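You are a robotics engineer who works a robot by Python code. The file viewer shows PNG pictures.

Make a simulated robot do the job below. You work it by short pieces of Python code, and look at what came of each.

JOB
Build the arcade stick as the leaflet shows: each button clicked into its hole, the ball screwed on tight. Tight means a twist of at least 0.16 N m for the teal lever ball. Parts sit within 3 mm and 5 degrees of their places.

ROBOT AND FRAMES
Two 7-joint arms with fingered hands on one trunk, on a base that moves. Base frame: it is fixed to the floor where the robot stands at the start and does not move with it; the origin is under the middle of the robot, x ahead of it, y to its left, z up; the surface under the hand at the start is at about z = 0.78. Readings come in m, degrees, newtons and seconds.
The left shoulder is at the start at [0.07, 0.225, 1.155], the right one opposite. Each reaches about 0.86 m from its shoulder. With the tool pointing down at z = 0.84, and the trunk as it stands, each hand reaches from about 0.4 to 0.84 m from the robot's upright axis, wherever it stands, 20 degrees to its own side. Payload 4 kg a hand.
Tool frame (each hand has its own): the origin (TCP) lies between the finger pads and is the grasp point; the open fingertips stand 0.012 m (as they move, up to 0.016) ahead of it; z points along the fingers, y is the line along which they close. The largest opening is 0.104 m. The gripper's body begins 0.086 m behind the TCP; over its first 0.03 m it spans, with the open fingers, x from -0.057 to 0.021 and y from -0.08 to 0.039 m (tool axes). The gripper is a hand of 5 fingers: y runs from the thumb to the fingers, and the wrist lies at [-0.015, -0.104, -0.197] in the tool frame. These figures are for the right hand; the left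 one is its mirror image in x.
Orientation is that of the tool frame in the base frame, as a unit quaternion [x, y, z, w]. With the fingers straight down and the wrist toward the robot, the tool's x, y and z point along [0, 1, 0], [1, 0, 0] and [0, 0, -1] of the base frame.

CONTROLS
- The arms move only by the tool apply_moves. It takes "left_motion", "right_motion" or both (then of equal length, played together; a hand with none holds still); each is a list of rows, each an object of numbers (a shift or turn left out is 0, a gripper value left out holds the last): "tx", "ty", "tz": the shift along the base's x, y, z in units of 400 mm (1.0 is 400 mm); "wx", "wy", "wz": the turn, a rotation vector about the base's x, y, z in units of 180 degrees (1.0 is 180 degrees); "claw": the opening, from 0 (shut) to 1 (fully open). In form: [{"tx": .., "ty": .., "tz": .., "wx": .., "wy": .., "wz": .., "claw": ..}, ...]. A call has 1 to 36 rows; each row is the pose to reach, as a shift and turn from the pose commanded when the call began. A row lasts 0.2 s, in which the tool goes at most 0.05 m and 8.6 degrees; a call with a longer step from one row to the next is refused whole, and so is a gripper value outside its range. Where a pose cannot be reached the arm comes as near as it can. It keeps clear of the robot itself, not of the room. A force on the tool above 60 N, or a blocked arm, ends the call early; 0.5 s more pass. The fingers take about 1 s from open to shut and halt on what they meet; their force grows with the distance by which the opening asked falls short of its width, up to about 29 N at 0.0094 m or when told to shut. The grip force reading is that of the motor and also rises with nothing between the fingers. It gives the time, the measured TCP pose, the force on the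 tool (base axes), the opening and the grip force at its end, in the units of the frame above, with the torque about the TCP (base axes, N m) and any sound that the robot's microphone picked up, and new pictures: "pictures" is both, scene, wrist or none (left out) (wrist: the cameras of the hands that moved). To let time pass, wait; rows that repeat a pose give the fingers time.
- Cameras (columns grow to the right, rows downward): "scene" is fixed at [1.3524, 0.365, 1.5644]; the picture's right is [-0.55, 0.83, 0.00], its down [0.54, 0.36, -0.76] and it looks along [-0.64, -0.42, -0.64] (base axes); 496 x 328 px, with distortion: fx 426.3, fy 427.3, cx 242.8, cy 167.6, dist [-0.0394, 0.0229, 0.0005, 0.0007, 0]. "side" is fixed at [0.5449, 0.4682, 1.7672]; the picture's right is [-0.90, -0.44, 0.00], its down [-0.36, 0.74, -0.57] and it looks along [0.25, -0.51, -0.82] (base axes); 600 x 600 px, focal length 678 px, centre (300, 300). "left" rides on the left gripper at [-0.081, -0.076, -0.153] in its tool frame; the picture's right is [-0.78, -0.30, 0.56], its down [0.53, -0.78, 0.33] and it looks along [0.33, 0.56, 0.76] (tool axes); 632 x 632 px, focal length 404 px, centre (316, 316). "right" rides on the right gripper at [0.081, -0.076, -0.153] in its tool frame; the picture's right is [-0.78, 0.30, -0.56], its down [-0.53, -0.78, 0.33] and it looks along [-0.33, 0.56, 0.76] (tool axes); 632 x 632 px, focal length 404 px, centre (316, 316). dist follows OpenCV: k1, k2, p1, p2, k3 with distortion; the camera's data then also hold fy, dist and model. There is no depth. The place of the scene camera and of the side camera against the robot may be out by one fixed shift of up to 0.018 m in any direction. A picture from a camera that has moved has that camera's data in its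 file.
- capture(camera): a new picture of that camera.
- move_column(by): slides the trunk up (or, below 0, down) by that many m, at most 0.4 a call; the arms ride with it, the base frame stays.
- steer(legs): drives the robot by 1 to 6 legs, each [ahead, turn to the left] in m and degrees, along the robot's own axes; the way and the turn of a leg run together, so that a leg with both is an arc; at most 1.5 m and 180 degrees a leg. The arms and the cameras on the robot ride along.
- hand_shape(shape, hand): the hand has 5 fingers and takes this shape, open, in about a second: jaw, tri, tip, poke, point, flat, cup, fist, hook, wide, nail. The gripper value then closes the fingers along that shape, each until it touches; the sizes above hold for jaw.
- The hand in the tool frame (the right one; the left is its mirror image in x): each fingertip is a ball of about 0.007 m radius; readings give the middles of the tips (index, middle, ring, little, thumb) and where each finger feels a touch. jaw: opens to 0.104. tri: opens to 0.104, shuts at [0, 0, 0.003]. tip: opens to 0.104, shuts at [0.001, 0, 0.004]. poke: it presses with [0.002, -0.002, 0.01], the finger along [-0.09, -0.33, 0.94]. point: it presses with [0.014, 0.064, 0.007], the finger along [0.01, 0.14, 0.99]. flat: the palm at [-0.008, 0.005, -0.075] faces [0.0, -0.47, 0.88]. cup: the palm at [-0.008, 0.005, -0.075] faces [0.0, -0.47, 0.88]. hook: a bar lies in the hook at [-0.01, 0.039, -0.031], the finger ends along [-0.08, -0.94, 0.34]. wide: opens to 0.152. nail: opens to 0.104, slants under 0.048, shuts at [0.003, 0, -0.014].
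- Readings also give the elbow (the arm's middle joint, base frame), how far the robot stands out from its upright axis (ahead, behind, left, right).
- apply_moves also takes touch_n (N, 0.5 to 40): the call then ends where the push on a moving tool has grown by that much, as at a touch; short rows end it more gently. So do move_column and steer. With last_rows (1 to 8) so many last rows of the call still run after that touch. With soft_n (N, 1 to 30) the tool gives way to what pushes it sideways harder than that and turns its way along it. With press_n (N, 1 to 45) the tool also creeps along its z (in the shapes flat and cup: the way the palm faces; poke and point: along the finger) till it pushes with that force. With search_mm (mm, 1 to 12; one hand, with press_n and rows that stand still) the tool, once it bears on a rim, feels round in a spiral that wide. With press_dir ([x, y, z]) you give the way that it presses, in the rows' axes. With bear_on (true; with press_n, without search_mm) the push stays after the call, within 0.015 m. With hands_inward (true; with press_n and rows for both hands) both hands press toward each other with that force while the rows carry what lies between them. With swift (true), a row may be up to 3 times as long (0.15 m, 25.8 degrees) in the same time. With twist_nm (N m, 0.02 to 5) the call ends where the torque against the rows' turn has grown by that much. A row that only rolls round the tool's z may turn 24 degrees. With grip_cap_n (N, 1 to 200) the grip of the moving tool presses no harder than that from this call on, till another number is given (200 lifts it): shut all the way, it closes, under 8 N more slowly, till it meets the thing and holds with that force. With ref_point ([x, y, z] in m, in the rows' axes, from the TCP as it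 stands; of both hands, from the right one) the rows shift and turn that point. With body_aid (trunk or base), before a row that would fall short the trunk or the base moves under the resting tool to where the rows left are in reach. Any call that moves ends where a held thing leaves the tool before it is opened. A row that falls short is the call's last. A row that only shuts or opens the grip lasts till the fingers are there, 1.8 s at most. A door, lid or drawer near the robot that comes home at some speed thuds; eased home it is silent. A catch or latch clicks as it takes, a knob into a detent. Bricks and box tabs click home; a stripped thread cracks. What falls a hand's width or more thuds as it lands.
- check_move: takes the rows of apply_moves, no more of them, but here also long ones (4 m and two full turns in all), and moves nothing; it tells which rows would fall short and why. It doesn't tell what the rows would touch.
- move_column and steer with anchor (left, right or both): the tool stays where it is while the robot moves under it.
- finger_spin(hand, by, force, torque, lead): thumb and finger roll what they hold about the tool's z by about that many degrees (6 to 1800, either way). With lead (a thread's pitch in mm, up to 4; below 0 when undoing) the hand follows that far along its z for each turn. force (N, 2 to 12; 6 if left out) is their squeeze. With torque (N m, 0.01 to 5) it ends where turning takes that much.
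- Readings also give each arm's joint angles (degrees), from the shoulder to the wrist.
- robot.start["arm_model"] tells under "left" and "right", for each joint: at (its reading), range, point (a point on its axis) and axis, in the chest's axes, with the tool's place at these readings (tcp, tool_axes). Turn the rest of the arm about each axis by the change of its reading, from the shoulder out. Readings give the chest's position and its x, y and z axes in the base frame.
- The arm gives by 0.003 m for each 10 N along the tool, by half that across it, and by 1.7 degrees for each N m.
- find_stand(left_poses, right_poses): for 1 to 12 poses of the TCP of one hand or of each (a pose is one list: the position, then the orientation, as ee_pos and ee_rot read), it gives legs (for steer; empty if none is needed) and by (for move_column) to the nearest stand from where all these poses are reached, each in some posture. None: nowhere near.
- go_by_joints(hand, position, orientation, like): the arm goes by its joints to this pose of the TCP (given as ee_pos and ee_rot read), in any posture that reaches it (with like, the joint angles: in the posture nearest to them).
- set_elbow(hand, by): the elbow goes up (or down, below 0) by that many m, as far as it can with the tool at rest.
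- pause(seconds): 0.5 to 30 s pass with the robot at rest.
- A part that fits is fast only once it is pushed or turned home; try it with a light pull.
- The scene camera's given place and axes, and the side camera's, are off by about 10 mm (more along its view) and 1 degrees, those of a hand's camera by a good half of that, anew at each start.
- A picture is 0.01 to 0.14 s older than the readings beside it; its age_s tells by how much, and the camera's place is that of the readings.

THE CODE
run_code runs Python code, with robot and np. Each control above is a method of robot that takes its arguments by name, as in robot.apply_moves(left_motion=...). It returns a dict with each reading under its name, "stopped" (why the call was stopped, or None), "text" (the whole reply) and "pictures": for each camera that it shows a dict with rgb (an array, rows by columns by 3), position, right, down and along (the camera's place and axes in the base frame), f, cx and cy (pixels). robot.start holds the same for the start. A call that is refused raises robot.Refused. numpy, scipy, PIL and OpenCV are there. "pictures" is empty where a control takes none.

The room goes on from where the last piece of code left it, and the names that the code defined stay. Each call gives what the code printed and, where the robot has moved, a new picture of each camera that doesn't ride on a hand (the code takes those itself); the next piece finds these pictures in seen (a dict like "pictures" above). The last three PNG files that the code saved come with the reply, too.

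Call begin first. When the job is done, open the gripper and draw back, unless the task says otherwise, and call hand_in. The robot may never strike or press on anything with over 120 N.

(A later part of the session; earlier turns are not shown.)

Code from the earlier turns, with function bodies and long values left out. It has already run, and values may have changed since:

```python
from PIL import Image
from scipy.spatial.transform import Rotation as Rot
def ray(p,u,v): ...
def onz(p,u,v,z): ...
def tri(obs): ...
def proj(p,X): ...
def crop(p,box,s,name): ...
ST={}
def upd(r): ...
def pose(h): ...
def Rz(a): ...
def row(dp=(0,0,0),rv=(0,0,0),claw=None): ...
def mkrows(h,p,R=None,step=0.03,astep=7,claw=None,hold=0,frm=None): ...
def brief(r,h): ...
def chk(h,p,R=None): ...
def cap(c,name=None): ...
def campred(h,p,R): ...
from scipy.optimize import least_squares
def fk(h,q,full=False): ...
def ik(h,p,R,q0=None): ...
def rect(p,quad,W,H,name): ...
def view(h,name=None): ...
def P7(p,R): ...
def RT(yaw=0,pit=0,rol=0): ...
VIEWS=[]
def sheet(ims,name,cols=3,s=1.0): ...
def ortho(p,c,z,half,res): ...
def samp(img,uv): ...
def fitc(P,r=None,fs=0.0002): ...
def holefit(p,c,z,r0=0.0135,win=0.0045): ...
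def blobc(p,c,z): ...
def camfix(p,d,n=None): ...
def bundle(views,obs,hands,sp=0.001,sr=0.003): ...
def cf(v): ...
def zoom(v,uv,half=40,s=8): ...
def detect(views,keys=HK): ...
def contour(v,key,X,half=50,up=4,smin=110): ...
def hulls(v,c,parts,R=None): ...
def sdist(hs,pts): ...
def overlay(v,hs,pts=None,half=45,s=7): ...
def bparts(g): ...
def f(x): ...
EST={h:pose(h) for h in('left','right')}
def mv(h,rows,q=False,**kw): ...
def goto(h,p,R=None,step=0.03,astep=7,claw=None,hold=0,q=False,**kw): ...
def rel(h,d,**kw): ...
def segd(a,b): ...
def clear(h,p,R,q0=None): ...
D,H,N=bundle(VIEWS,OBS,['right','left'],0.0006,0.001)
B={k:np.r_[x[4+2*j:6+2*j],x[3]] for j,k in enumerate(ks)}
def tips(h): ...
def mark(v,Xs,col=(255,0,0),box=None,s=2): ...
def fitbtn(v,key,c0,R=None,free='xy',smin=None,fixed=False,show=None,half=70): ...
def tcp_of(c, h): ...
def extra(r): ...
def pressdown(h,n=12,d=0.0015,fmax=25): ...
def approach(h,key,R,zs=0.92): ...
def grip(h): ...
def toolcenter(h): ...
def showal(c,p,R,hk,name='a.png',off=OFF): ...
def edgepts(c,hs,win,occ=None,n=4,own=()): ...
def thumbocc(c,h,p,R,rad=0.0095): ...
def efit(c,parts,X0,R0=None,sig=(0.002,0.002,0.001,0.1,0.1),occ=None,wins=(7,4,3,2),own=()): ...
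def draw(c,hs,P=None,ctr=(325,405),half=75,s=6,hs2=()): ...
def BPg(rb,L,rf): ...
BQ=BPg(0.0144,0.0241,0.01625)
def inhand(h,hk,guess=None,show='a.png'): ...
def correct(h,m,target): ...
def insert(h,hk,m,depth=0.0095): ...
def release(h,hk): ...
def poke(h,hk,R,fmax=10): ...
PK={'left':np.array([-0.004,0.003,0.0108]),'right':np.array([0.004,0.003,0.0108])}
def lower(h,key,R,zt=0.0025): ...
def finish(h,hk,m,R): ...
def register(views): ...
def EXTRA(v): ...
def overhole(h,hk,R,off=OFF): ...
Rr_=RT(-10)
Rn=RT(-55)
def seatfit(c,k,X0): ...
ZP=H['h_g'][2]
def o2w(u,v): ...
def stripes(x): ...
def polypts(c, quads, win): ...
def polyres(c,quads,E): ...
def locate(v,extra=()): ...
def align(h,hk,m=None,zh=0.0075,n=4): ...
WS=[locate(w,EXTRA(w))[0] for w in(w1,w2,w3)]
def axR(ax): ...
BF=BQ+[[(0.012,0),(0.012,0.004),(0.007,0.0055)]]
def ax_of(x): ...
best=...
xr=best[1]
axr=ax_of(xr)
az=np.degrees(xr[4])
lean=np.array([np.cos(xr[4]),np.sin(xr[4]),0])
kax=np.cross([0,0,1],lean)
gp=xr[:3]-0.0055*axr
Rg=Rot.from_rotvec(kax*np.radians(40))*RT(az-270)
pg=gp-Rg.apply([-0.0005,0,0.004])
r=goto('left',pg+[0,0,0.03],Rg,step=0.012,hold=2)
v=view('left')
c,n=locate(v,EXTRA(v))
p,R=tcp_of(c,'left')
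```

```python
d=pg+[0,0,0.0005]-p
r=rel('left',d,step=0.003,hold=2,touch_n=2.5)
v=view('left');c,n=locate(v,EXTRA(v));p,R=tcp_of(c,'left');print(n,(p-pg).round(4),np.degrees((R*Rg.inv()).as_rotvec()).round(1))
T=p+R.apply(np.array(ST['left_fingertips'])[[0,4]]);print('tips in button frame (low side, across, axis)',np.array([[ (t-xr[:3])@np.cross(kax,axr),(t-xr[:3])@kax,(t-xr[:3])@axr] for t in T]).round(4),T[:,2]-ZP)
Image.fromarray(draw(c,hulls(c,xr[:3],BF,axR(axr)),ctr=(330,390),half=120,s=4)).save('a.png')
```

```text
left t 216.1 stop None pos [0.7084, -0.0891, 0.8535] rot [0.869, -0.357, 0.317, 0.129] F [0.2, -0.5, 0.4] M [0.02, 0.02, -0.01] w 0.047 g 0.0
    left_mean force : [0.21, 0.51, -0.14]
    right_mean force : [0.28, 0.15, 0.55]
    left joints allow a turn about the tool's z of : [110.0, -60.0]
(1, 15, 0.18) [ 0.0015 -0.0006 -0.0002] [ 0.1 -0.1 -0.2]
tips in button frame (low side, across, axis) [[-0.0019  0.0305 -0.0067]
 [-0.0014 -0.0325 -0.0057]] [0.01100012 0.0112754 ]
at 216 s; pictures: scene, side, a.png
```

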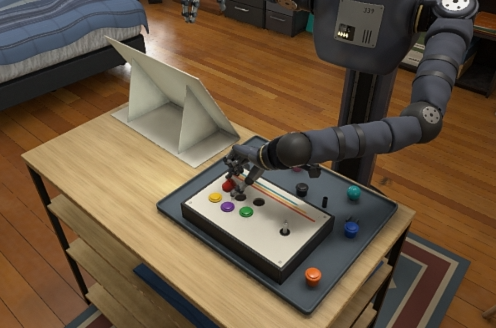

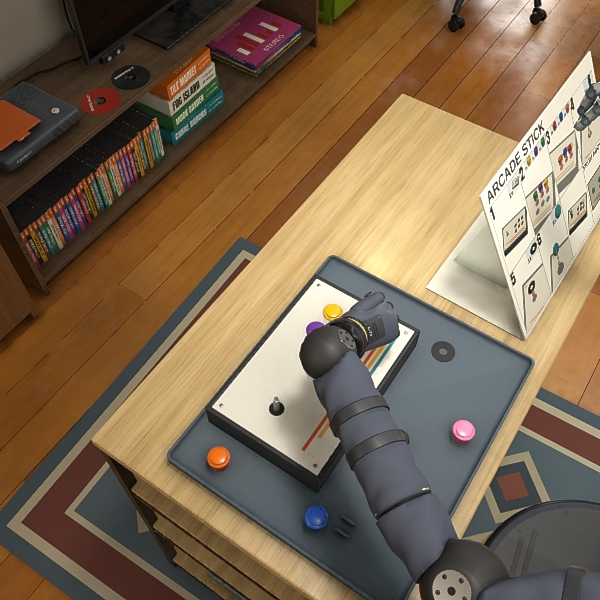

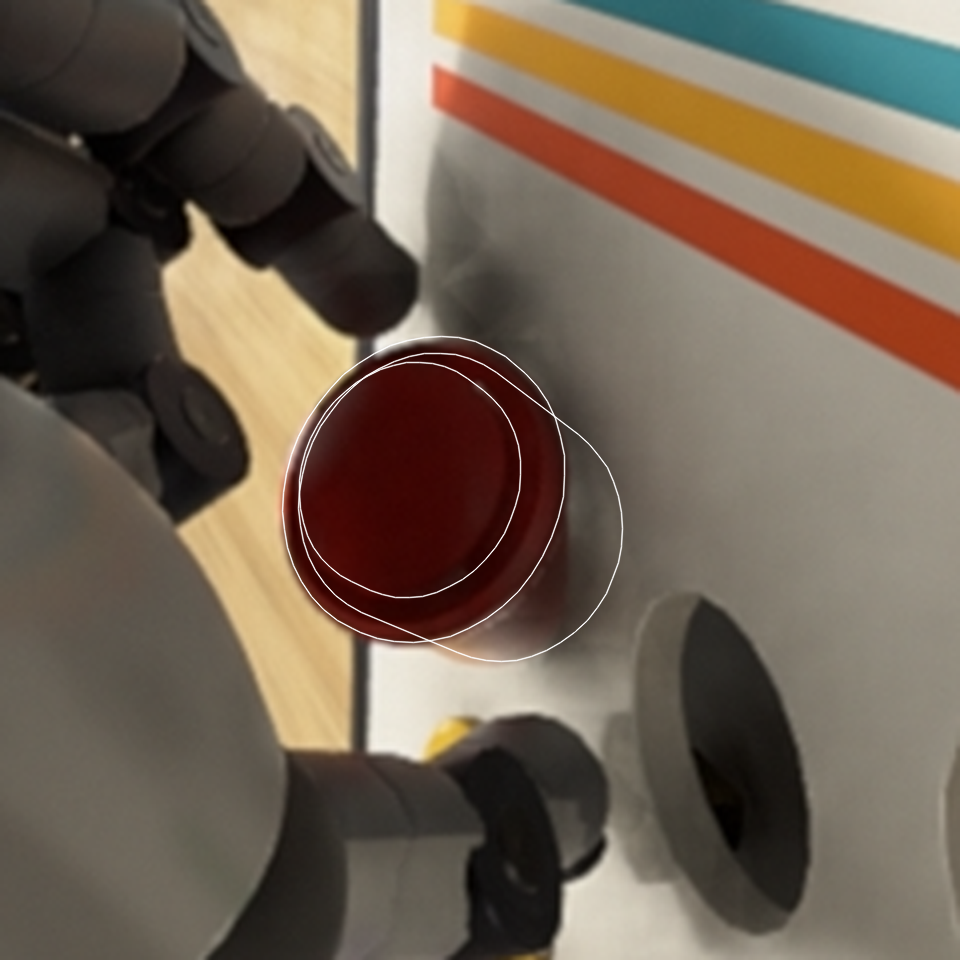

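```python
r=rel('left',lean*0.0015+kax*0.0005,hold=1,q=True)
r=mv('left',[row(claw=0.0)]*3,grip_cap_n=7.5);print(r['left_fingertips'])
va=view('left')
r=rel('left',np.array([0,0,0.02])+lean*0.004,step=0.003,hold=1,touch_n=4)
vb=view('left')
sheet([zoom(x,(325,400),80,5) for x in(va,vb)],'a.png',2)
```

```text
left t 218.7 stop None pos [0.7071, -0.0879, 0.8532] rot [0.87, -0.356, 0.316, 0.129] F [-0.5, 1.2, -0.4] M [0.03, 0.01, 0.01] w 0.0274 g 7.2
    left_mean force : [0.01, 0.04, 0.07]
    left_touch : [[-0.0025, 0.0154, 0.0013], None, None, None, [-0.0002, -0.0159, -0.0008]]
    right_mean force : [0.11, -0.01, 0.08]
    left joints allow a turn about the tool's z of : [110.0, -60.0]
[[-0.0002, 0.02, 0.0043], [0.0091, -0.0043, -0.0529], [0.0246, -0.0067, -0.0605], [0.036, -0.0083, -0.0658], [0.0006, -0.0215, 0.0024]]
left t 220.6 stop None pos [0.7039, -0.0849, 0.8752] rot [0.87, -0.356, 0.317, 0.128] F [0.1, -0.3, -0.6] M [-0.01, 0.01, 0.01] w 0.0265 g 7.7
    left_touch : [[-0.0017, 0.0161, 0.0015], None, None, None, [-0.0003, -0.016, -0.0007]]
    left joints allow a turn about the tool's z of : [110.0, -60.0]
at 221 s; pictures: scene, side, a.png
```

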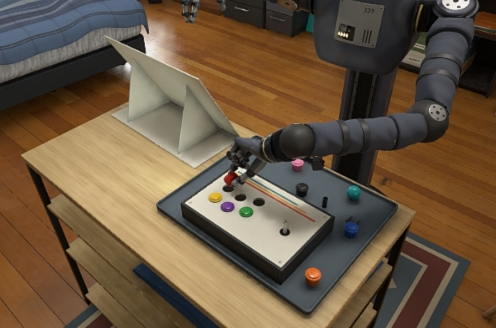

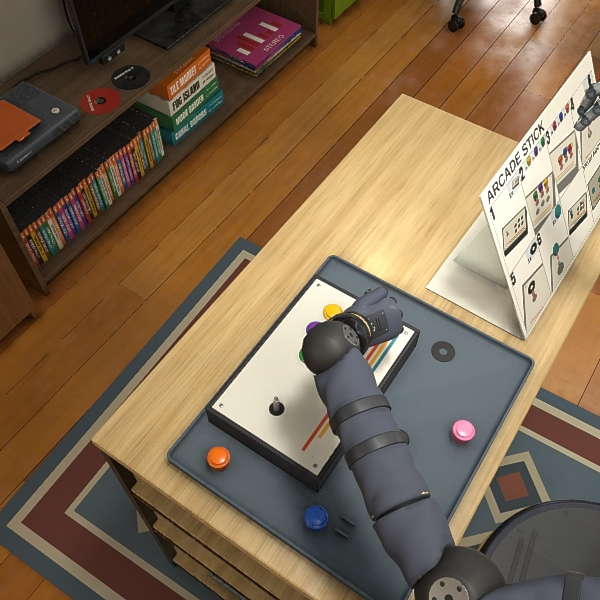

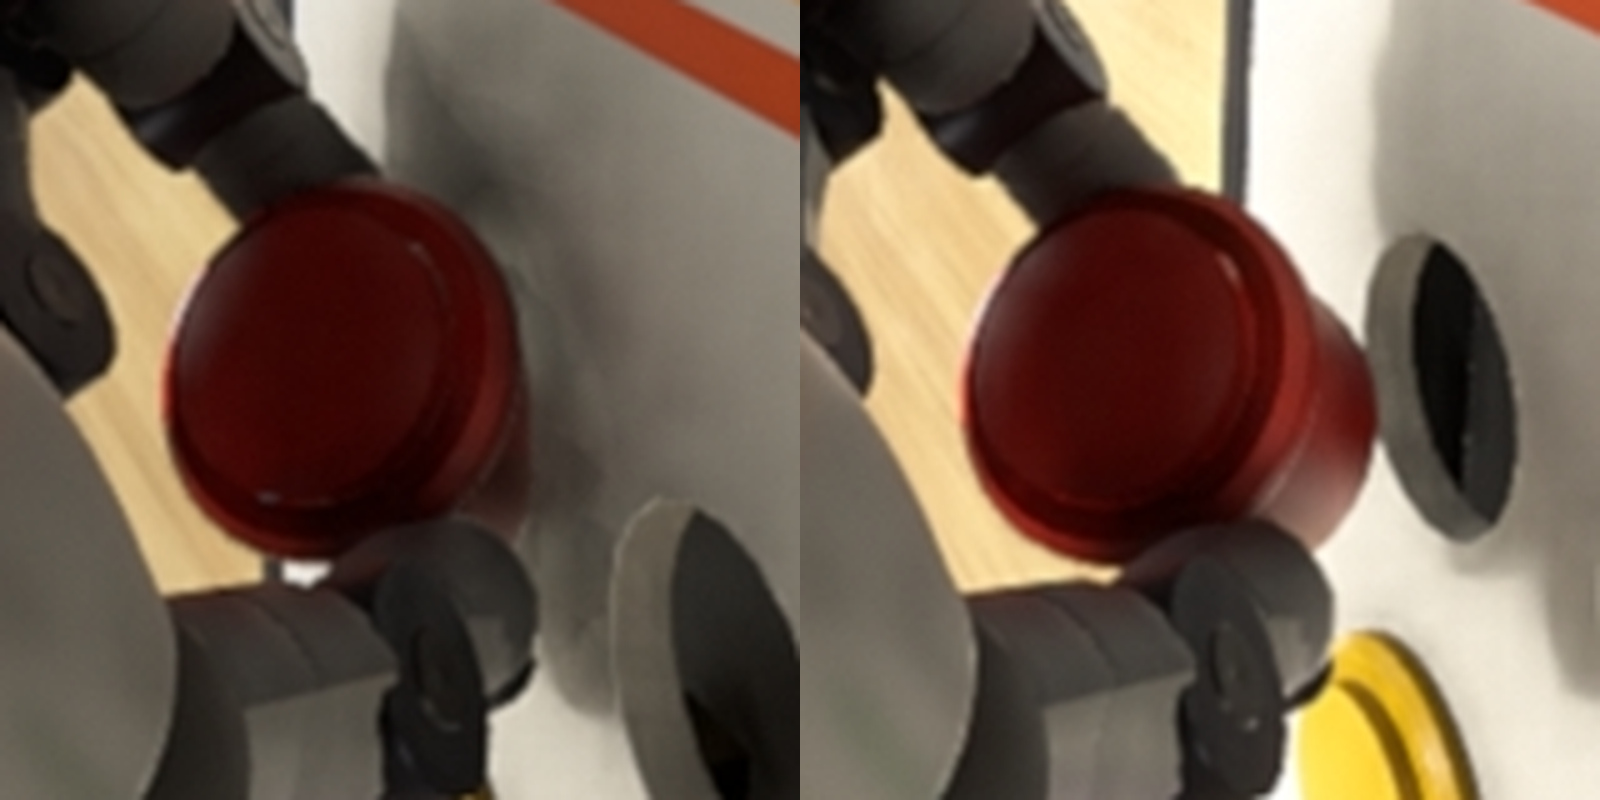

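```python
axt=Rg.inv().apply(axr);print(axt)
r=rel('left',(0,0,0.012),step=0.006,q=True)
R1=RT(-55);R1=Rot.align_vectors([[0,0,1]],[R1.apply(axt)])[0]*R1
r=goto('left',H['h_r']+[0,0,0.045],R1,astep=4,hold=1,q=True)
r=goto('left',H['h_r']+[0,0,0.033],R1,step=0.005,hold=2)
m=inhand('left','h_r',(np.array([-0.001,0,-0.0015]),axt),show='b.png')
m=align('left','h_r',m)
```

```text
[-1.29843709e-01 -1.90381735e-17 -9.91534473e-01]
left t 227.9 stop None pos [0.7126, -0.0959, 0.8734] rot [0.952, 0.3, -0.061, 0.02] F [-0.4, -0.8, -0.6] M [0.0, -0.02, 0.0] w 0.0265 g 7.7
    left_mean force : [0.08, -0.04, -0.13]
    left_touch : [[-0.0016, 0.0163, 0.0006], None, None, None, [0.0, -0.0164, -0.0017]]
    right_mean force : [-0.1, -0.08, -0.11]
    left joints allow a turn about the tool's z of : [40.0, -100.0]
holes (1, 79, 0.25) tcp [ 0.7125 -0.0949  0.8726] in tool [-0.0001  0.001  -0.0019] tilt [-1.2 -1.2] fit 0.18 bottom-hole [0.0007 0.0005 0.0103]
holes (0, 76, 0.18) tcp [ 0.7125 -0.0948  0.8699] in tool [-0.0001  0.0011 -0.0017] tilt [-0.3 -0.2] fit 0.03 bottom-hole [0.0004 0.0001 0.0075]
at 229 s; pictures: scene, side, b.png, a.png
```

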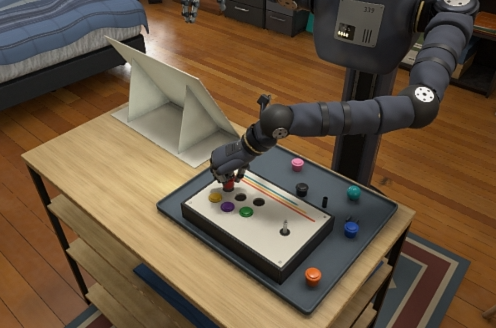

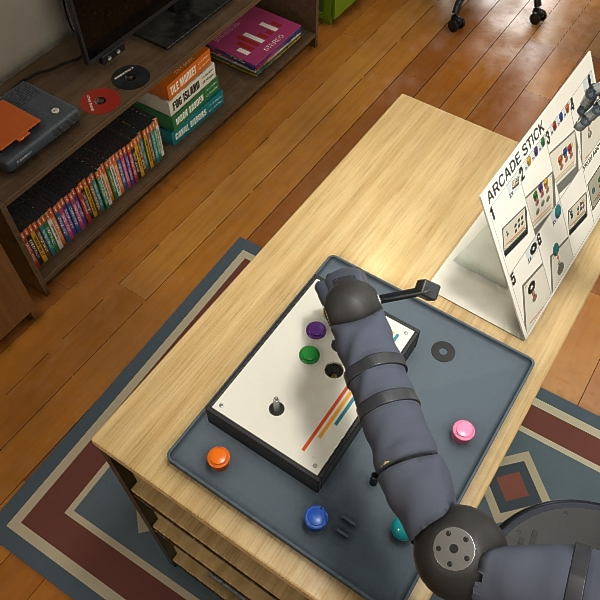

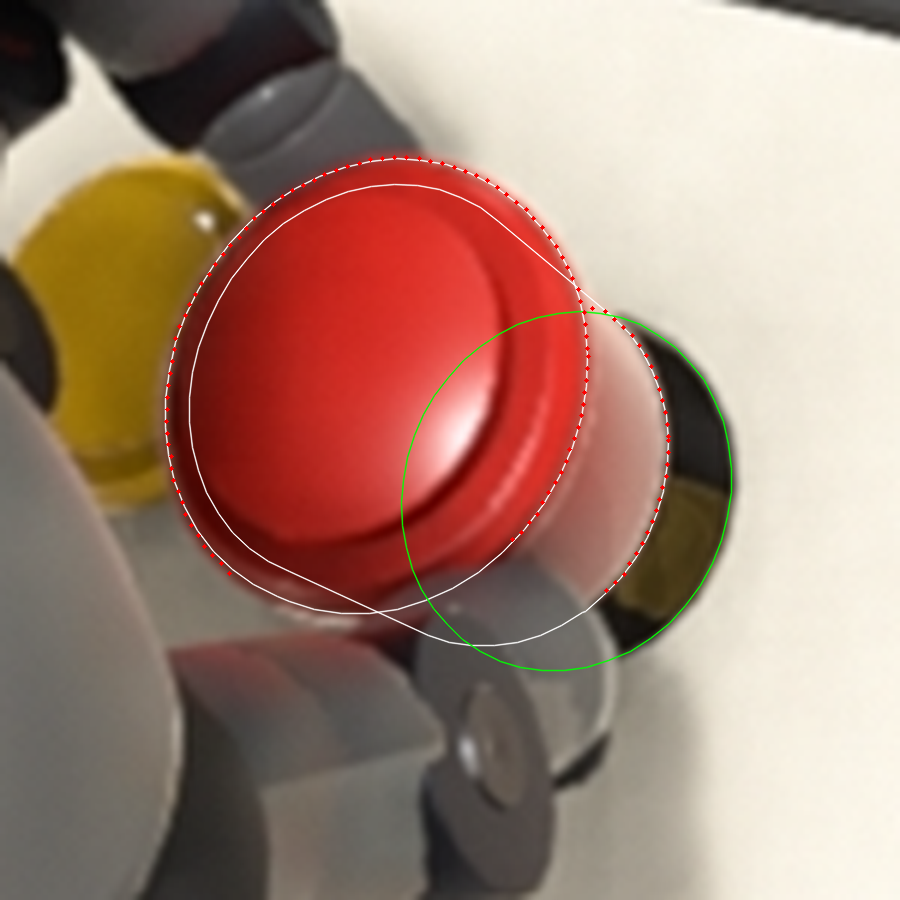

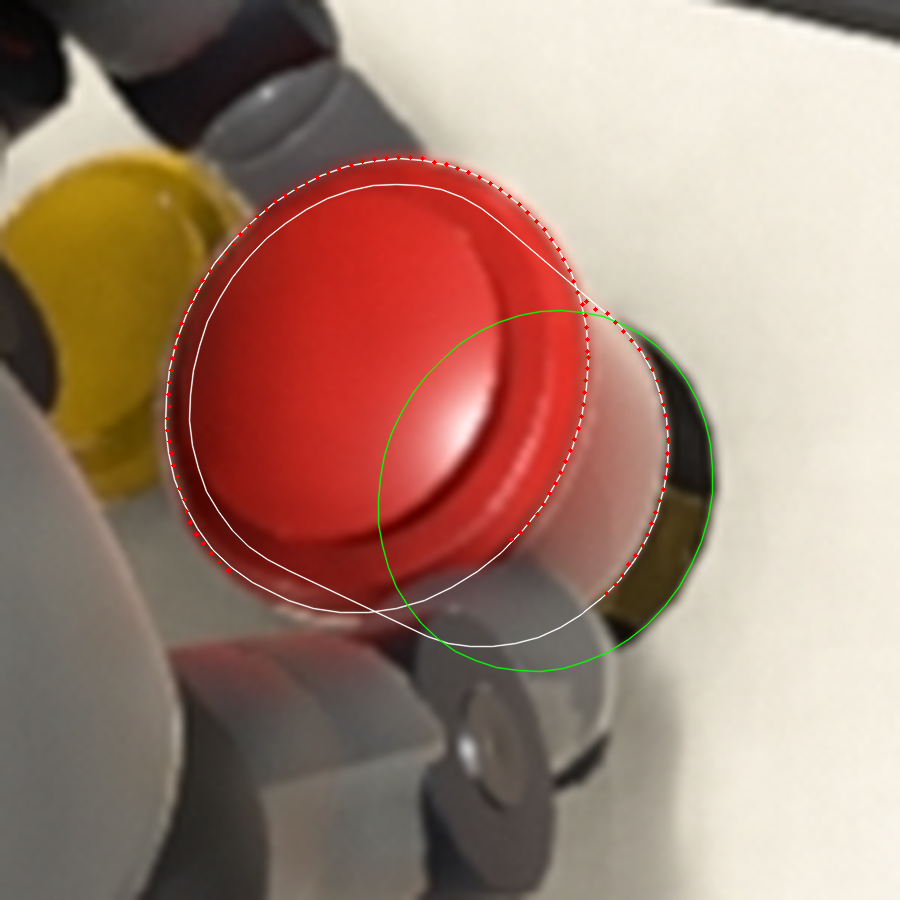

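```python
def finish(h,hk,m,R):
    dz=max(H[hk][2]-0.0105-m['bot'][2],ZP+0.0143-m['p'][2])
    r=rel(h,(0,0,dz),step=0.0015,hold=2,touch_n=3)
    v0=view(h);c0,_=locate(v0,EXTRA(v0));i0=draw(c0,hulls(c0,H[hk],[[(0.0147,0)]]),ctr=proj(c0,H[hk]),half=55)
    Image.fromarray(i0).save('a.png')
    F=r.get(h+'_mean force',r[h+'_wrist_force'])
    if r['stopped'] or F[2]>1.5: print('NOT IN');return False
    va=release(h,hk);ca,_=locate(va,EXTRA(va))
    X,Rb,hs,P,e=efit(ca,BQ[1:],H[hk]+[0,0,0.0015],sig=(0.0003,0.0003,0.005,0.02,0.02));print('rest',(X-H[hk]).round(4),e)
    i1=draw(ca,hs,P,ctr=proj(ca,H[hk]),half=55);sheet([i0,i1],'a.png',2)
    if abs(X[2]-H[hk][2]-0.0015)>0.002 or e>0.3: print('NOT SEATED');return False
    vb=poke(h,hk,R);cb,_=locate(vb,EXTRA(vb))
    sheet([i0,i1,draw(cb,hulls(cb,H[hk],[[(0.01625,0)]]),ctr=proj(cb,H[hk]),half=55)],'a.png',3)
    register([va,vb]);return True
finish('left','h_r',m,RT(-30))
```

```text
left t 231.4 stop None pos [0.7114, -0.096, 0.855] rot [0.95, 0.302, -0.073, 0.027] F [0.2, 0.2, 0.0] M [-0.01, 0.0, 0.05] w 0.0267 g 7.9
    left_mean force : [0.06, -0.01, 0.39]
    left_touch : [[-0.0013, 0.0154, 0.0016], None, None, None, [0.0001, -0.0164, -0.0006]]
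    right_mean force : [0.07, 0.11, 0.12]
    left joints allow a turn about the tool's z of : [30.0, -100.0]
{}
{}
rest [-0.0001 -0.0004  0.002 ] 0.05879853969014448
0 [0.7127, -0.0911, 0.8619] [0.11, -0.2, -0.04] {}
1 [0.7127, -0.091, 0.861] [0.15, -0.49, -0.22] {}
2 [0.7128, -0.0899, 0.8596] [-0.28, 0.12, 0.73] {'left_touch': [[-0.0049, 0.0046, 0.0103], None, None, None, None]}
3 [0.713, -0.09, 0.8594] [0.22, 0.15, 1.91] {'left_touch': [[-0.0048, 0.0037, 0.0102], None, None, None, None]}
4 [0.7123, -0.0905, 0.8597] [1.21, 0.27, 5.7] {'left_touch': [[-0.0048, 0.0034, 0.0118], None, None, None, None], 'heard': 'snap'}
5 [0.7143, -0.0904, 0.8585] [1.5, 0.26, 6.14] {'left_touch': [[-0.0047, 0.0022, 0.0106], None, None, None, None]}
6 [0.7123, -0.091, 0.8532] [0.49, 0.07, 1.98] {'left_touch': [[-0.0078, -0.0088, 0.0069], None, None, None, None]}
7 [0.7119, -0.0909, 0.8533] [-0.51, 0.57, 3.35] {'left_touch': [[-0.0077, -0.0079, 0.0071], None, None, None, None]}
8 [0.7126, -0.09, 0.8538] [-1.42, 0.5, 6.42] {'left_touch': [[-0.0068, -0.0069, 0.0061], None, None, None, None]}
9 [0.7124, -0.09, 0.8539] [-1.98, 1.66, 8.46] {'left_touch': [[-0.0081, -0.0078, 0.0072], None, None, None, None]}
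heard ['snap'] {}
h_r 2 [[-0.0, -0.0004, 0.0016], [-0.0, 0.0, 0.0016]]
at 249 s; pictures: scene, side, a.png
```

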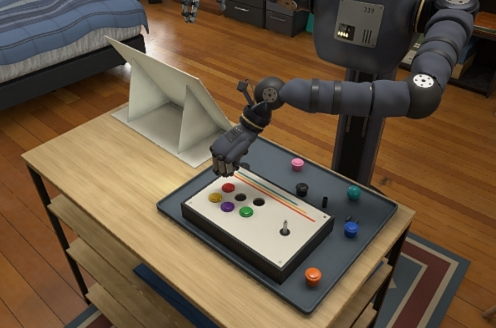

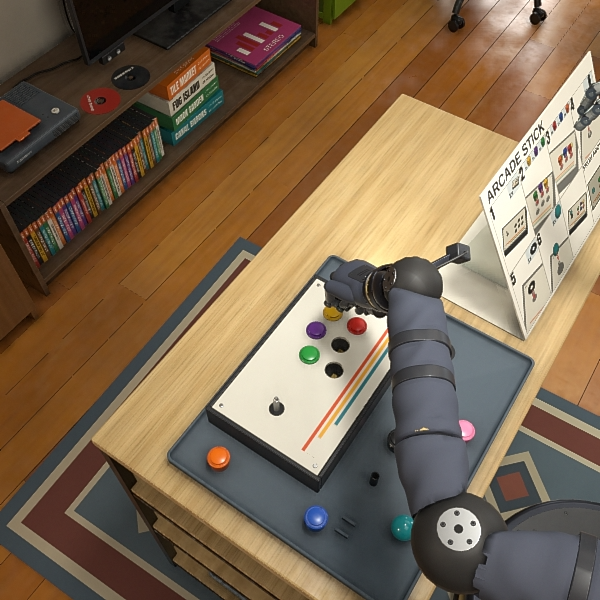

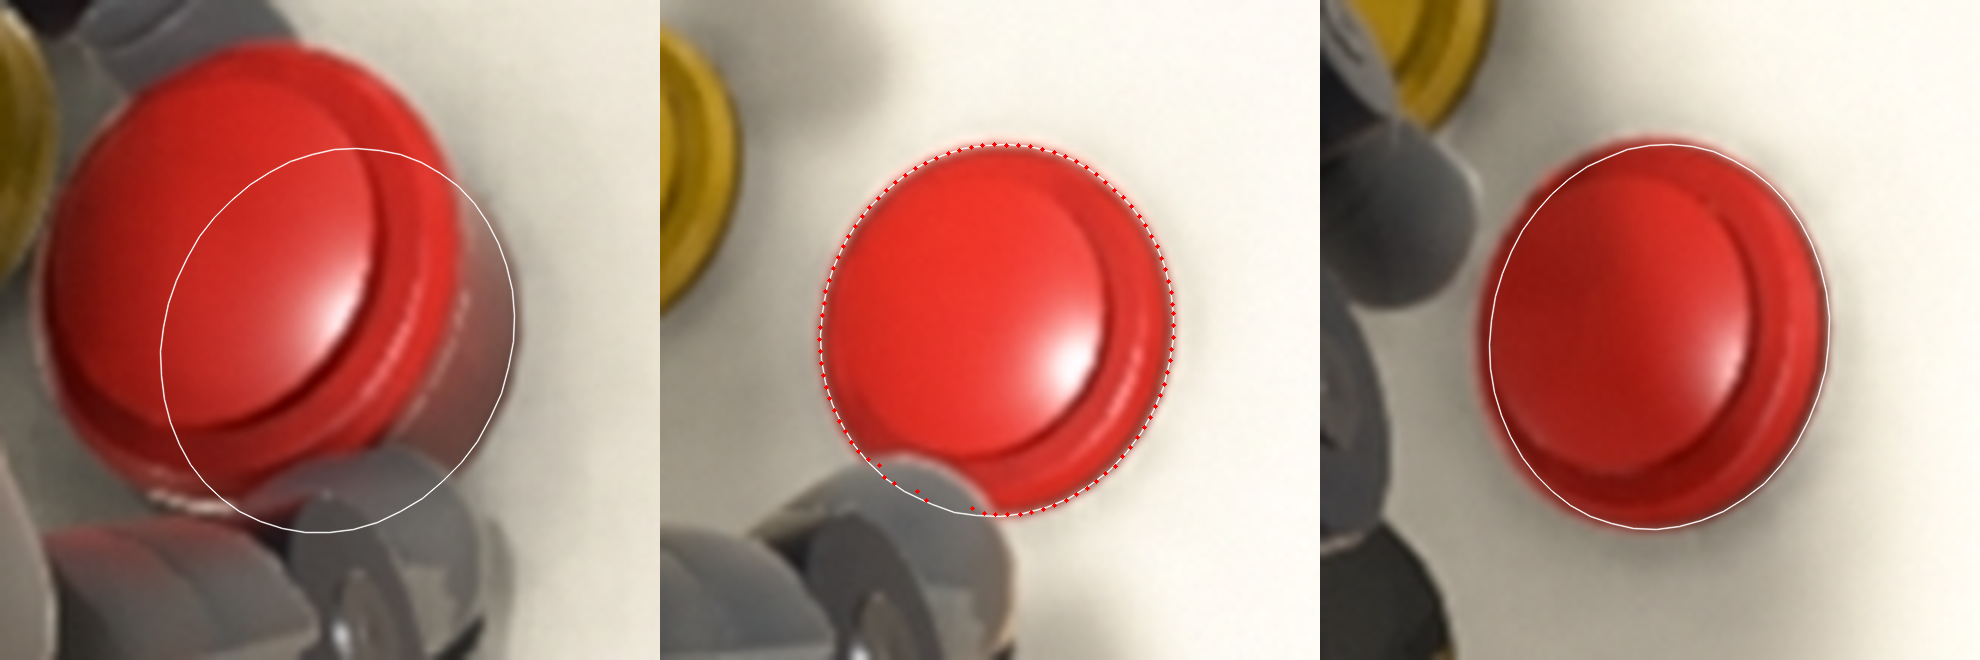

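```python
def poke(h,hk,R,fmax=10):
    upd(robot.hand_shape(shape='poke',hand=h))
    goto(h,H[hk]+[0,0,0.03]-R.apply(PK[h]),R,step=0.01,claw=0,hold=3,q=True)
    goto(h,H[hk]+[0,0,0.0115]-R.apply(PK[h]),R,step=0.005,hold=1,q=True)
    heard=[]
    for i in range(12):
        r=rel(h,(0,0,-0.0015),hold=2,q=True);F=r.get(h+'_mean force',r[h+'_wrist_force'])
        print(i,r[h+'_ee_pos'],F,extra(r))
        if 'heard' in r: heard.append(r['heard'])
        if r['stopped'] or (heard and F[2]>5) or F[2]>fmax+6: break
    r=goto(h,H[hk]+[0,0,0.05],R,step=0.012,hold=1,q=True);print('heard',heard,extra(r))
    return view(h)
v,X=approach('left','blue',Rr_,zs=0.93)
Image.fromarray(mark(v,list(tips('left')[[0,1,4]])+[B['blue']],box=(100,100,632,632),s=1.6)).save('a.png')
assert np.linalg.norm((X-B['blue'])[:2])<0.004
B['blue'][2]=0.8138
Image.fromarray(lower('left','blue',Rr_,zt=-0.0012)).save('b.png')
```

```text
seen [0.6476 0.2045 0.813 ] 0.79 model [0.6472 0.2051 0.813 ] tcp [0.6475 0.2063 0.8614] [0.6472 0.2056 0.8624] [70.5, 54.2, -82.8, 110.1, 47.2, -61.2, 54.0] [0.3562, 0.4806, 1.0848]
button in tool [-0.0008  0.0001 -0.0007] 0.25 X [0.6466 0.2037 0.8126] tcp [0.6466 0.2046 0.8119] [0.6473 0.2051 0.8125]
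button in tool [ 0.0005 -0.0001 -0.001 ] 0.24 X [0.6466 0.2029 0.8134] tcp [0.6467 0.2023 0.8123] [0.6474 0.204  0.8123]
at 258 s; pictures: scene, side, a.png, b.png
```

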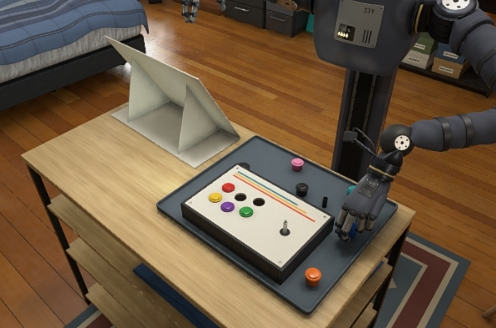

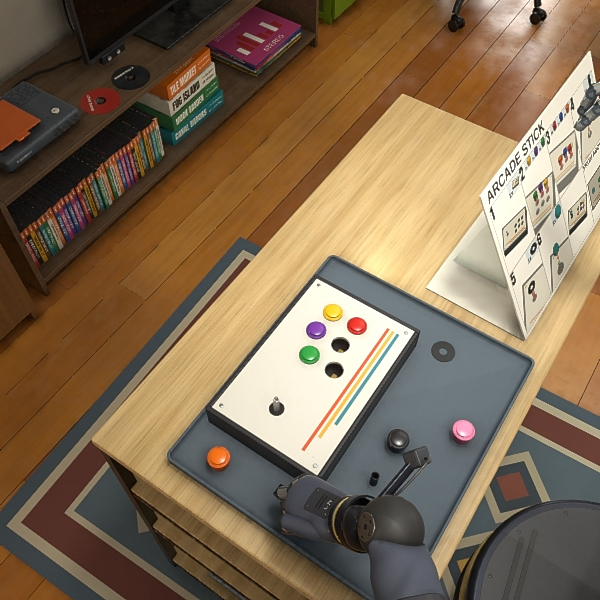

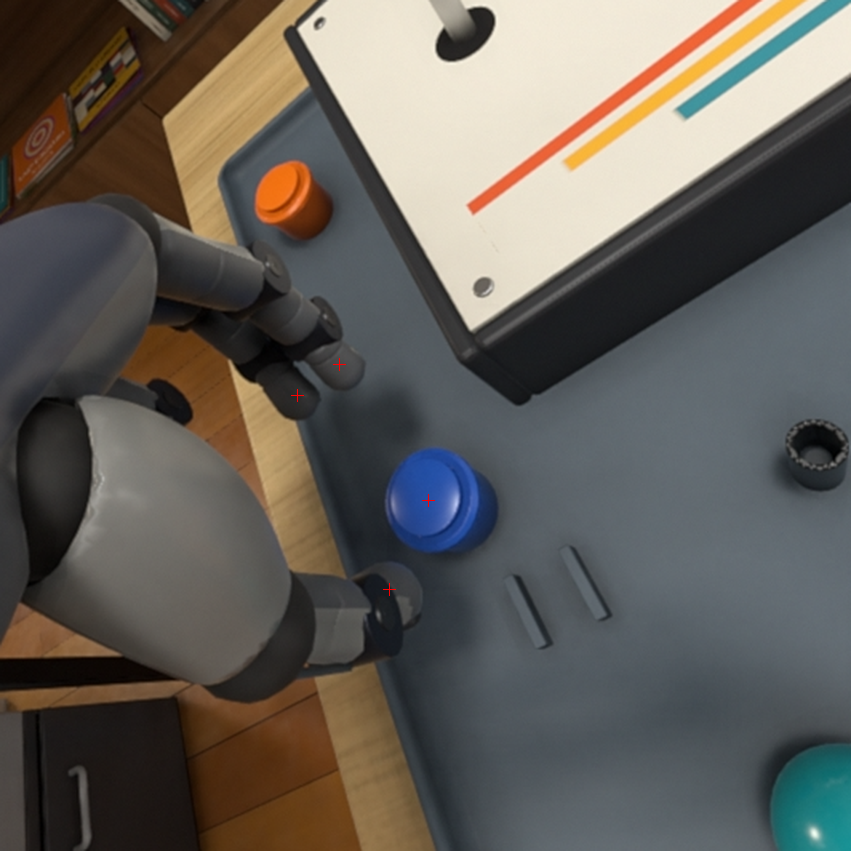

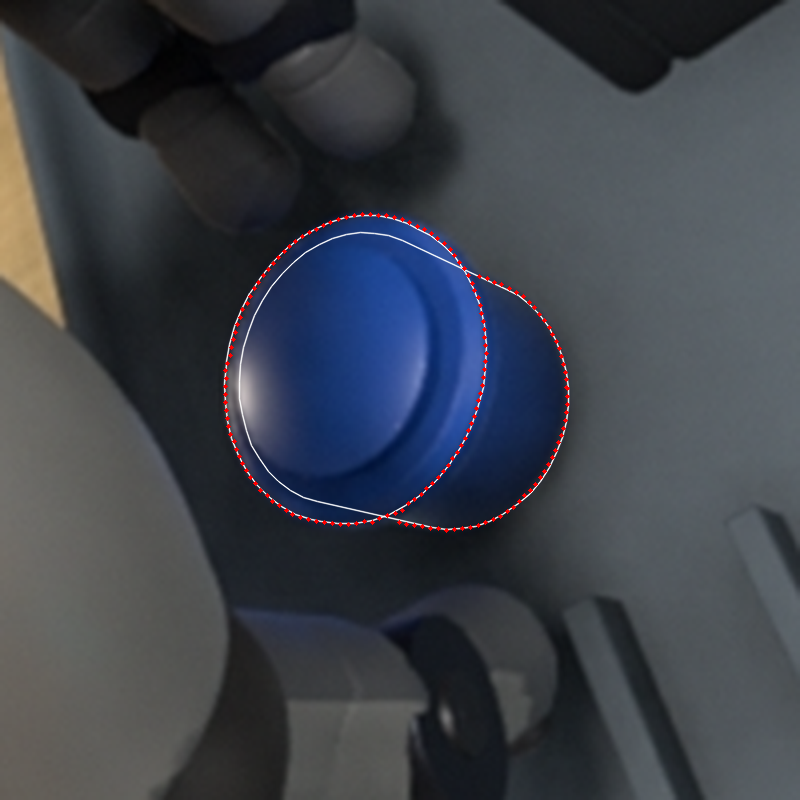

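```python
vb=grip('left')
T=ST['left_touch'];assert max(t[2] for t in T if t is not None)<0.0035,T
overhole('left','h_b',Rn)
m=inhand('left','h_b',(np.array([0,-0.0005,-0.0008]),np.array([0,0,-1.])),show='b.png')
m=align('left','h_b',m)
```

```text
left t 260.3 stop None pos [0.6473, 0.2035, 0.8119] rot [0.764, 0.645, -0.001, -0.001] F [0.1, 0.5, -0.3] M [-0.01, 0.0, 0.0] w 0.025 g 6.9
    left_mean force : [0.16, 0.03, 0.03]
    left_touch : [[-0.0066, 0.0139, 0.0018], [0.007, 0.0139, 0.0019], None, None, [0.0004, -0.0168, -0.0011]]
    right_mean force : [-0.07, -0.01, -0.07]
    left joints allow a turn about the tool's z of : [190.0, -140.0]
left t 261.5 stop None pos [0.6469, 0.203, 0.8362] rot [0.764, 0.645, -0.001, -0.001] F [-0.1, 0.4, -0.3] M [0.01, 0.07, 0.01] w 0.025 g 7.5
    left_touch : [[-0.0063, 0.0141, 0.0015], [0.0069, 0.0139, 0.0011], None, None, [0.0004, -0.0155, -0.0015]]
    left joints allow a turn about the tool's z of : [200.0, -130.0]
0.0243 {'left_touch': [[-0.0057, 0.0135, 0.0012], [0.0066, 0.0146, 0.0008], None, None, [-0.0005, -0.0166, -0.0006]]} [76.2, 12.3, -81.5, 67.0, 76.5, -52.8, -1.6]
holes (2, 107, 0.24) tcp [ 0.724  -0.0546  0.8765] in tool [ 0.0014  0.0006 -0.0017] tilt [-1.7 -1. ] fit 0.21 bottom-hole [ 0.0029 -0.0012  0.0139]
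holes (2, 107, 0.26) tcp [ 0.722  -0.0518  0.8687] in tool [ 0.0014  0.0007 -0.0017] tilt [0.1 0.1] fit 0.2 bottom-hole [0.0001 0.0011 0.0061]
holes (2, 107, 0.26) tcp [ 0.7211 -0.0529  0.8707] in tool [ 0.0014  0.0007 -0.0016] tilt [-0.1 -0. ] fit 0.21 bottom-hole [-0.0006  0.0001  0.008 ]
holes (2, 107, 0.27) tcp [ 0.7224 -0.0523  0.8703] in tool [ 0.0013  0.0005 -0.0019] tilt [-0.1  0.1] fit 0.2 bottom-hole [0.0005 0.0007 0.008 ]
holes (2, 107, 0.22) tcp [ 0.7223 -0.053   0.8698] in tool [ 0.0014  0.0009 -0.0018] tilt [-0.  -0.1] fit 0.26 bottom-hole [ 0.0006 -0.0002  0.0073]
at 271 s; pictures: scene, side, b.png, a.png
```

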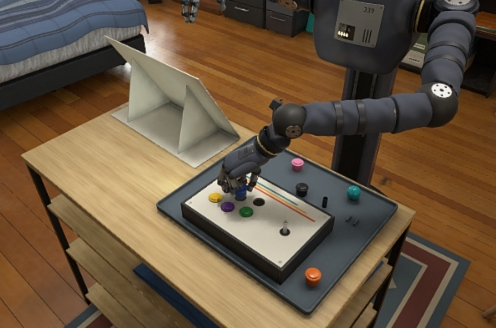

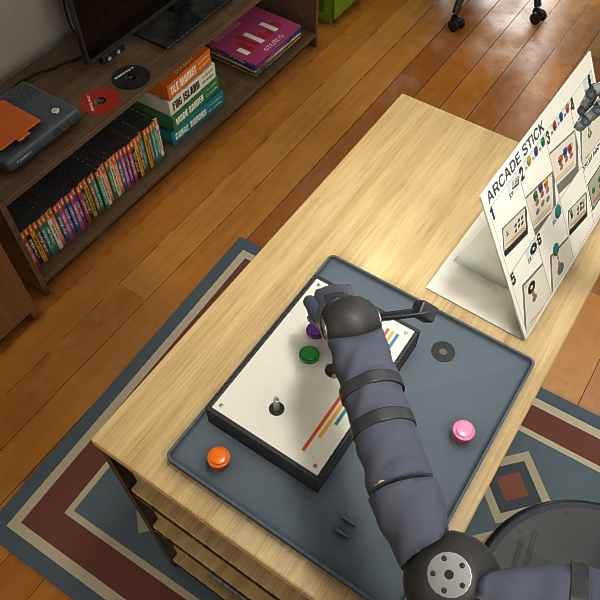

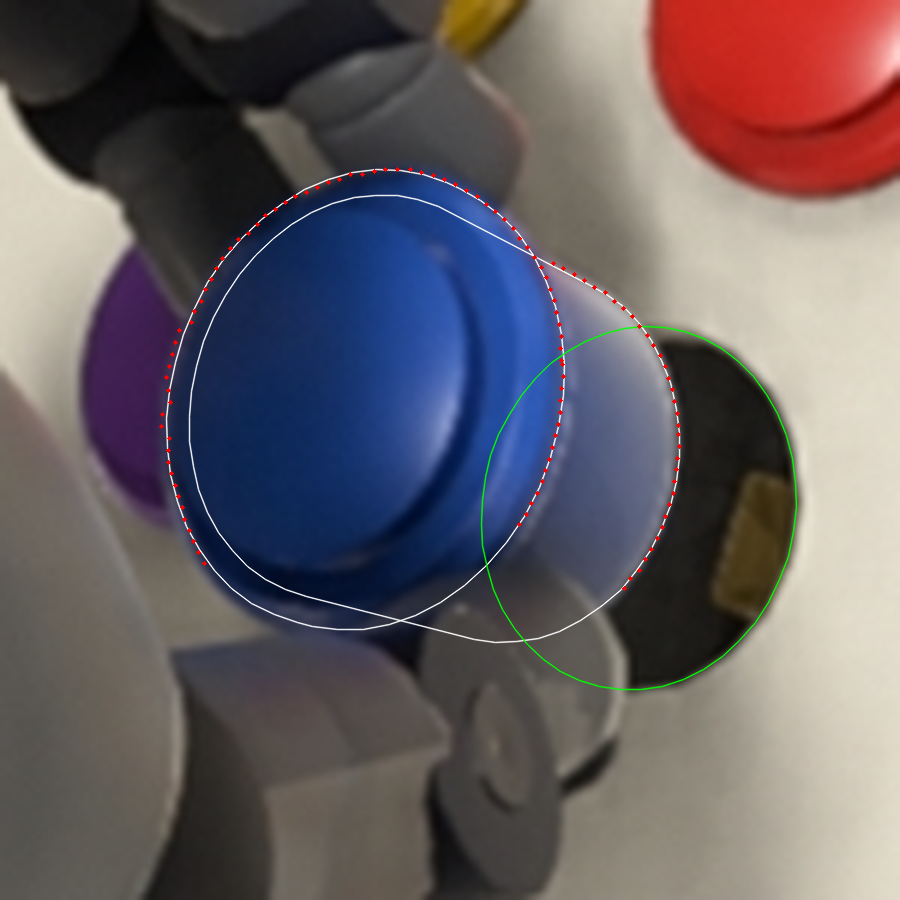

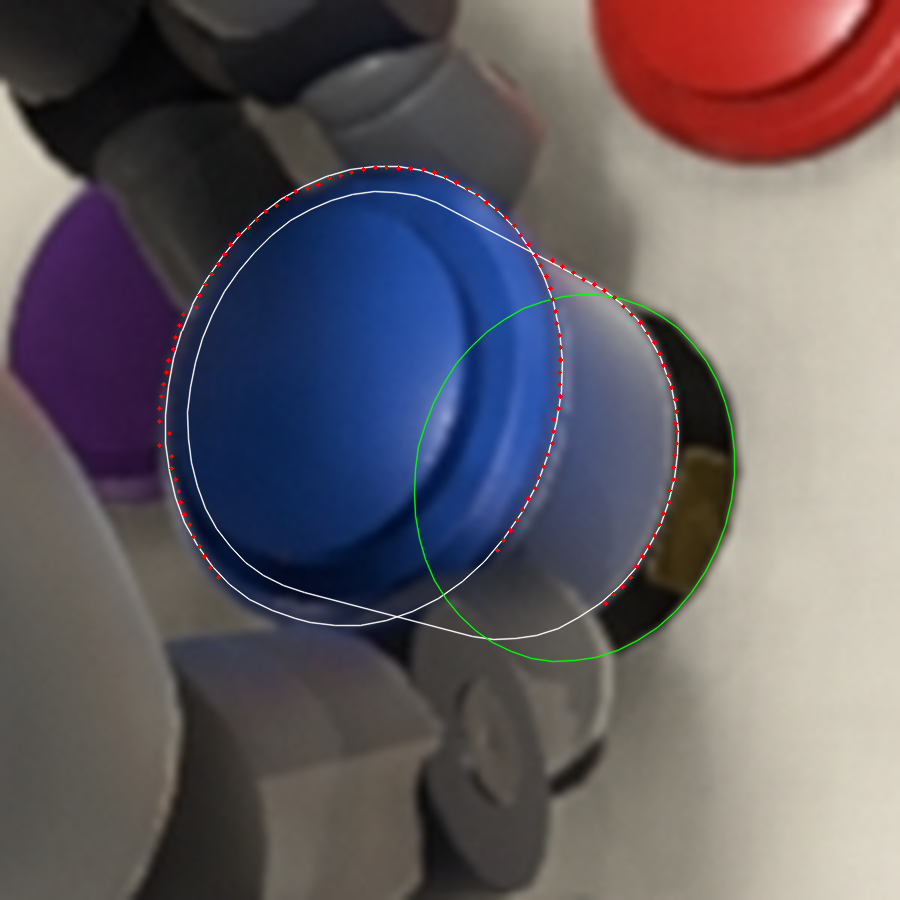

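```python
r=rel('left',(-0.0004,0.0001,0),q=True)
finish('left','h_b',m,RT(-30))
```

```text
left t 274.8 stop stopped in row 11 (left hand): the force on the tool changed by as much as was asked; the commanded pose now lies on the row's line, as far along as the tool got pos [0.7217, -0.0533, 0.8599] rot [0.953, 0.301, -0.016, 0.003] F [-0.2, 0.0, 0.3] M [0.0, 0.01, 0.02] w 0.0243 g 7.6
    left_touch : [[-0.0059, 0.0138, 0.0009], [0.0069, 0.014, 0.0024], None, None, [-0.0002, -0.0163, -0.001]]
    left joints allow a turn about the tool's z of : [40.0, -110.0]
    stopped in row 11 (left hand) : the force on the tool changed by as much as was asked; the commanded pose now lies on the row's line, as far along as the tool got
NOT IN
at 275 s; pictures: scene, side, a.png
```

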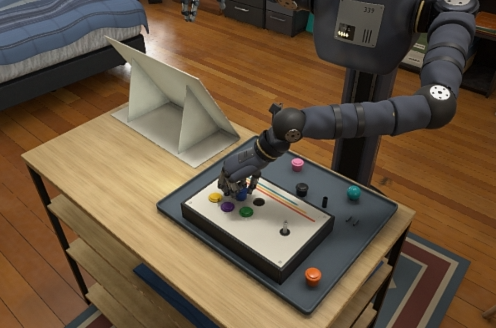

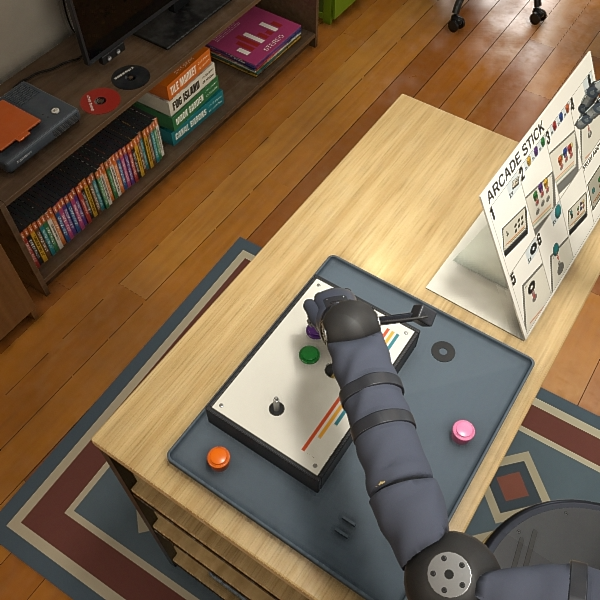

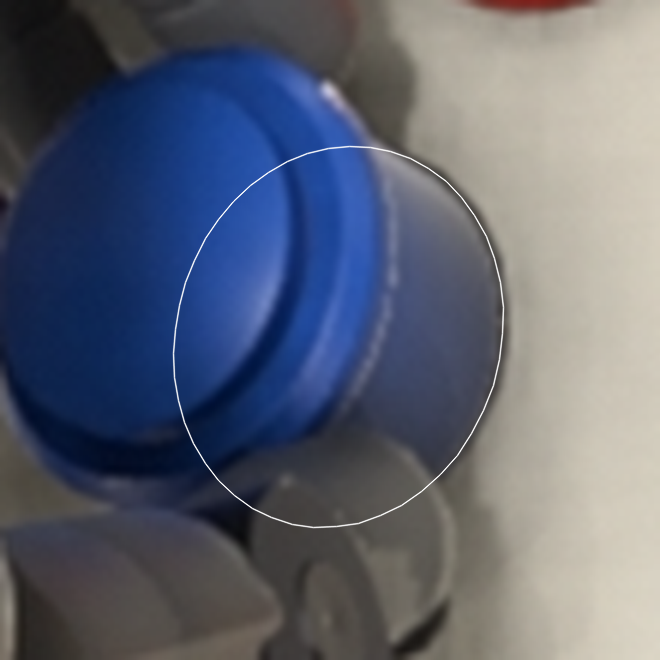

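```python
c,_=locate(VIEWS[-1],EXTRA(VIEWS[-1]));p,R=tcp_of(c,'left');print(p)
m['bot']=m['bot']+(p-m['p']);m['p']=p;print(m['bot']-H['h_b'])
finish('left','h_b',m,RT(-30))
```

```text
[ 0.72239423 -0.05319119  0.85960157]
[ 0.00070281 -0.00037459 -0.0028204 ]
left t 276.2 stop stopped in row 5 (left hand): the force on the tool changed by as much as was asked; the commanded pose now lies on the row's line, as far along as the tool got pos [0.7212, -0.0537, 0.8598] rot [0.953, 0.301, -0.016, 0.003] F [-0.7, 0.6, -0.3] M [0.02, 0.01, -0.01] w 0.0242 g 7.3
    left_touch : [[-0.0067, 0.0138, 0.0009], [0.0069, 0.0145, 0.0013], None, None, [0.0006, -0.016, 0.0003]]
    left joints allow a turn about the tool's z of : [40.0, -110.0]
    stopped in row 5 (left hand) : the force on the tool changed by as much as was asked; the commanded pose now lies on the row's line, as far along as the tool got
NOT IN
at 276 s; pictures: scene, side, a.png
```

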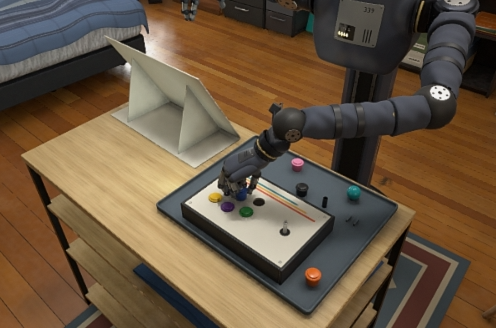

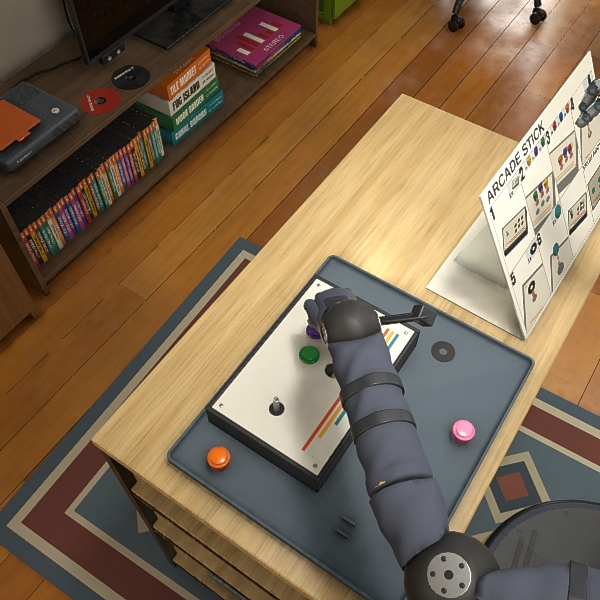

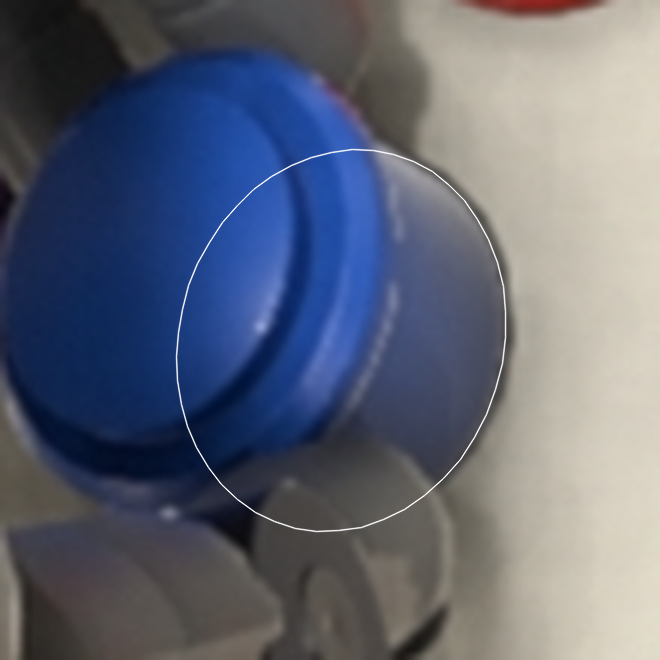

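```python
def feel(h,d,**kw):
    r=rel(h,d,hold=5,q=True,**kw);F=np.array(r.get(h+'_mean force',r[h+'_wrist_force']))
    print(np.round(np.array(d)*1000,1),r[h+'_ee_pos'],'F',F,'Ftool',EST[h][1].inv().apply(F).round(1),'M',r[h+'_moment'],extra(r));return F
for i in range(3):
    F=feel('left',(0,0,-0.001))
    if F[2]>1.5: break
v=view('left');c,n=locate(v,EXTRA(v));p,R=tcp_of(c,'left');print(n,p.round(4))
Image.fromarray(draw(c,hulls(c,H['h_b'],[[(0.0147,0)]]),ctr=(325,400),half=75,s=7)).save('a.png')
```

```text
[ 0.  0. -1.] [0.7217, -0.0523, 0.8582] F [-0.18 -0.22  0.04] Ftool [-0.3  0.1 -0. ] M [0.01, 0.02, -0.01] {'left_touch': [[-0.0057, 0.0142, 0.0012], [0.0061, 0.0134, 0.0023], None, None, [0.0004, -0.0154, -0.0004]]}
[ 0.  0. -1.] [0.7227, -0.053, 0.8577] F [0.6  0.03 0.22] Ftool [ 0.5  0.3 -0.2] M [0.02, -0.01, 0.03] {'left_touch': [[-0.0063, 0.0136, 0.0005], [0.0066, 0.0148, 0.0032], None, None, [0.0002, -0.0157, 0.0001]]}
[ 0.  0. -1.] [0.7227, -0.0529, 0.8577] F [ 0.53 -0.28  0.24] Ftool [ 0.3  0.5 -0.3] M [0.0, -0.02, -0.03] {'left_touch': [[-0.006, 0.014, 0.001], [0.0069, 0.0136, 0.0024], None, None, [0.0003, -0.0164, -0.0002]]}
(1, 105, 0.28) [ 0.7221 -0.0535  0.8575]
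at 280 s; pictures: scene, side, a.png
```

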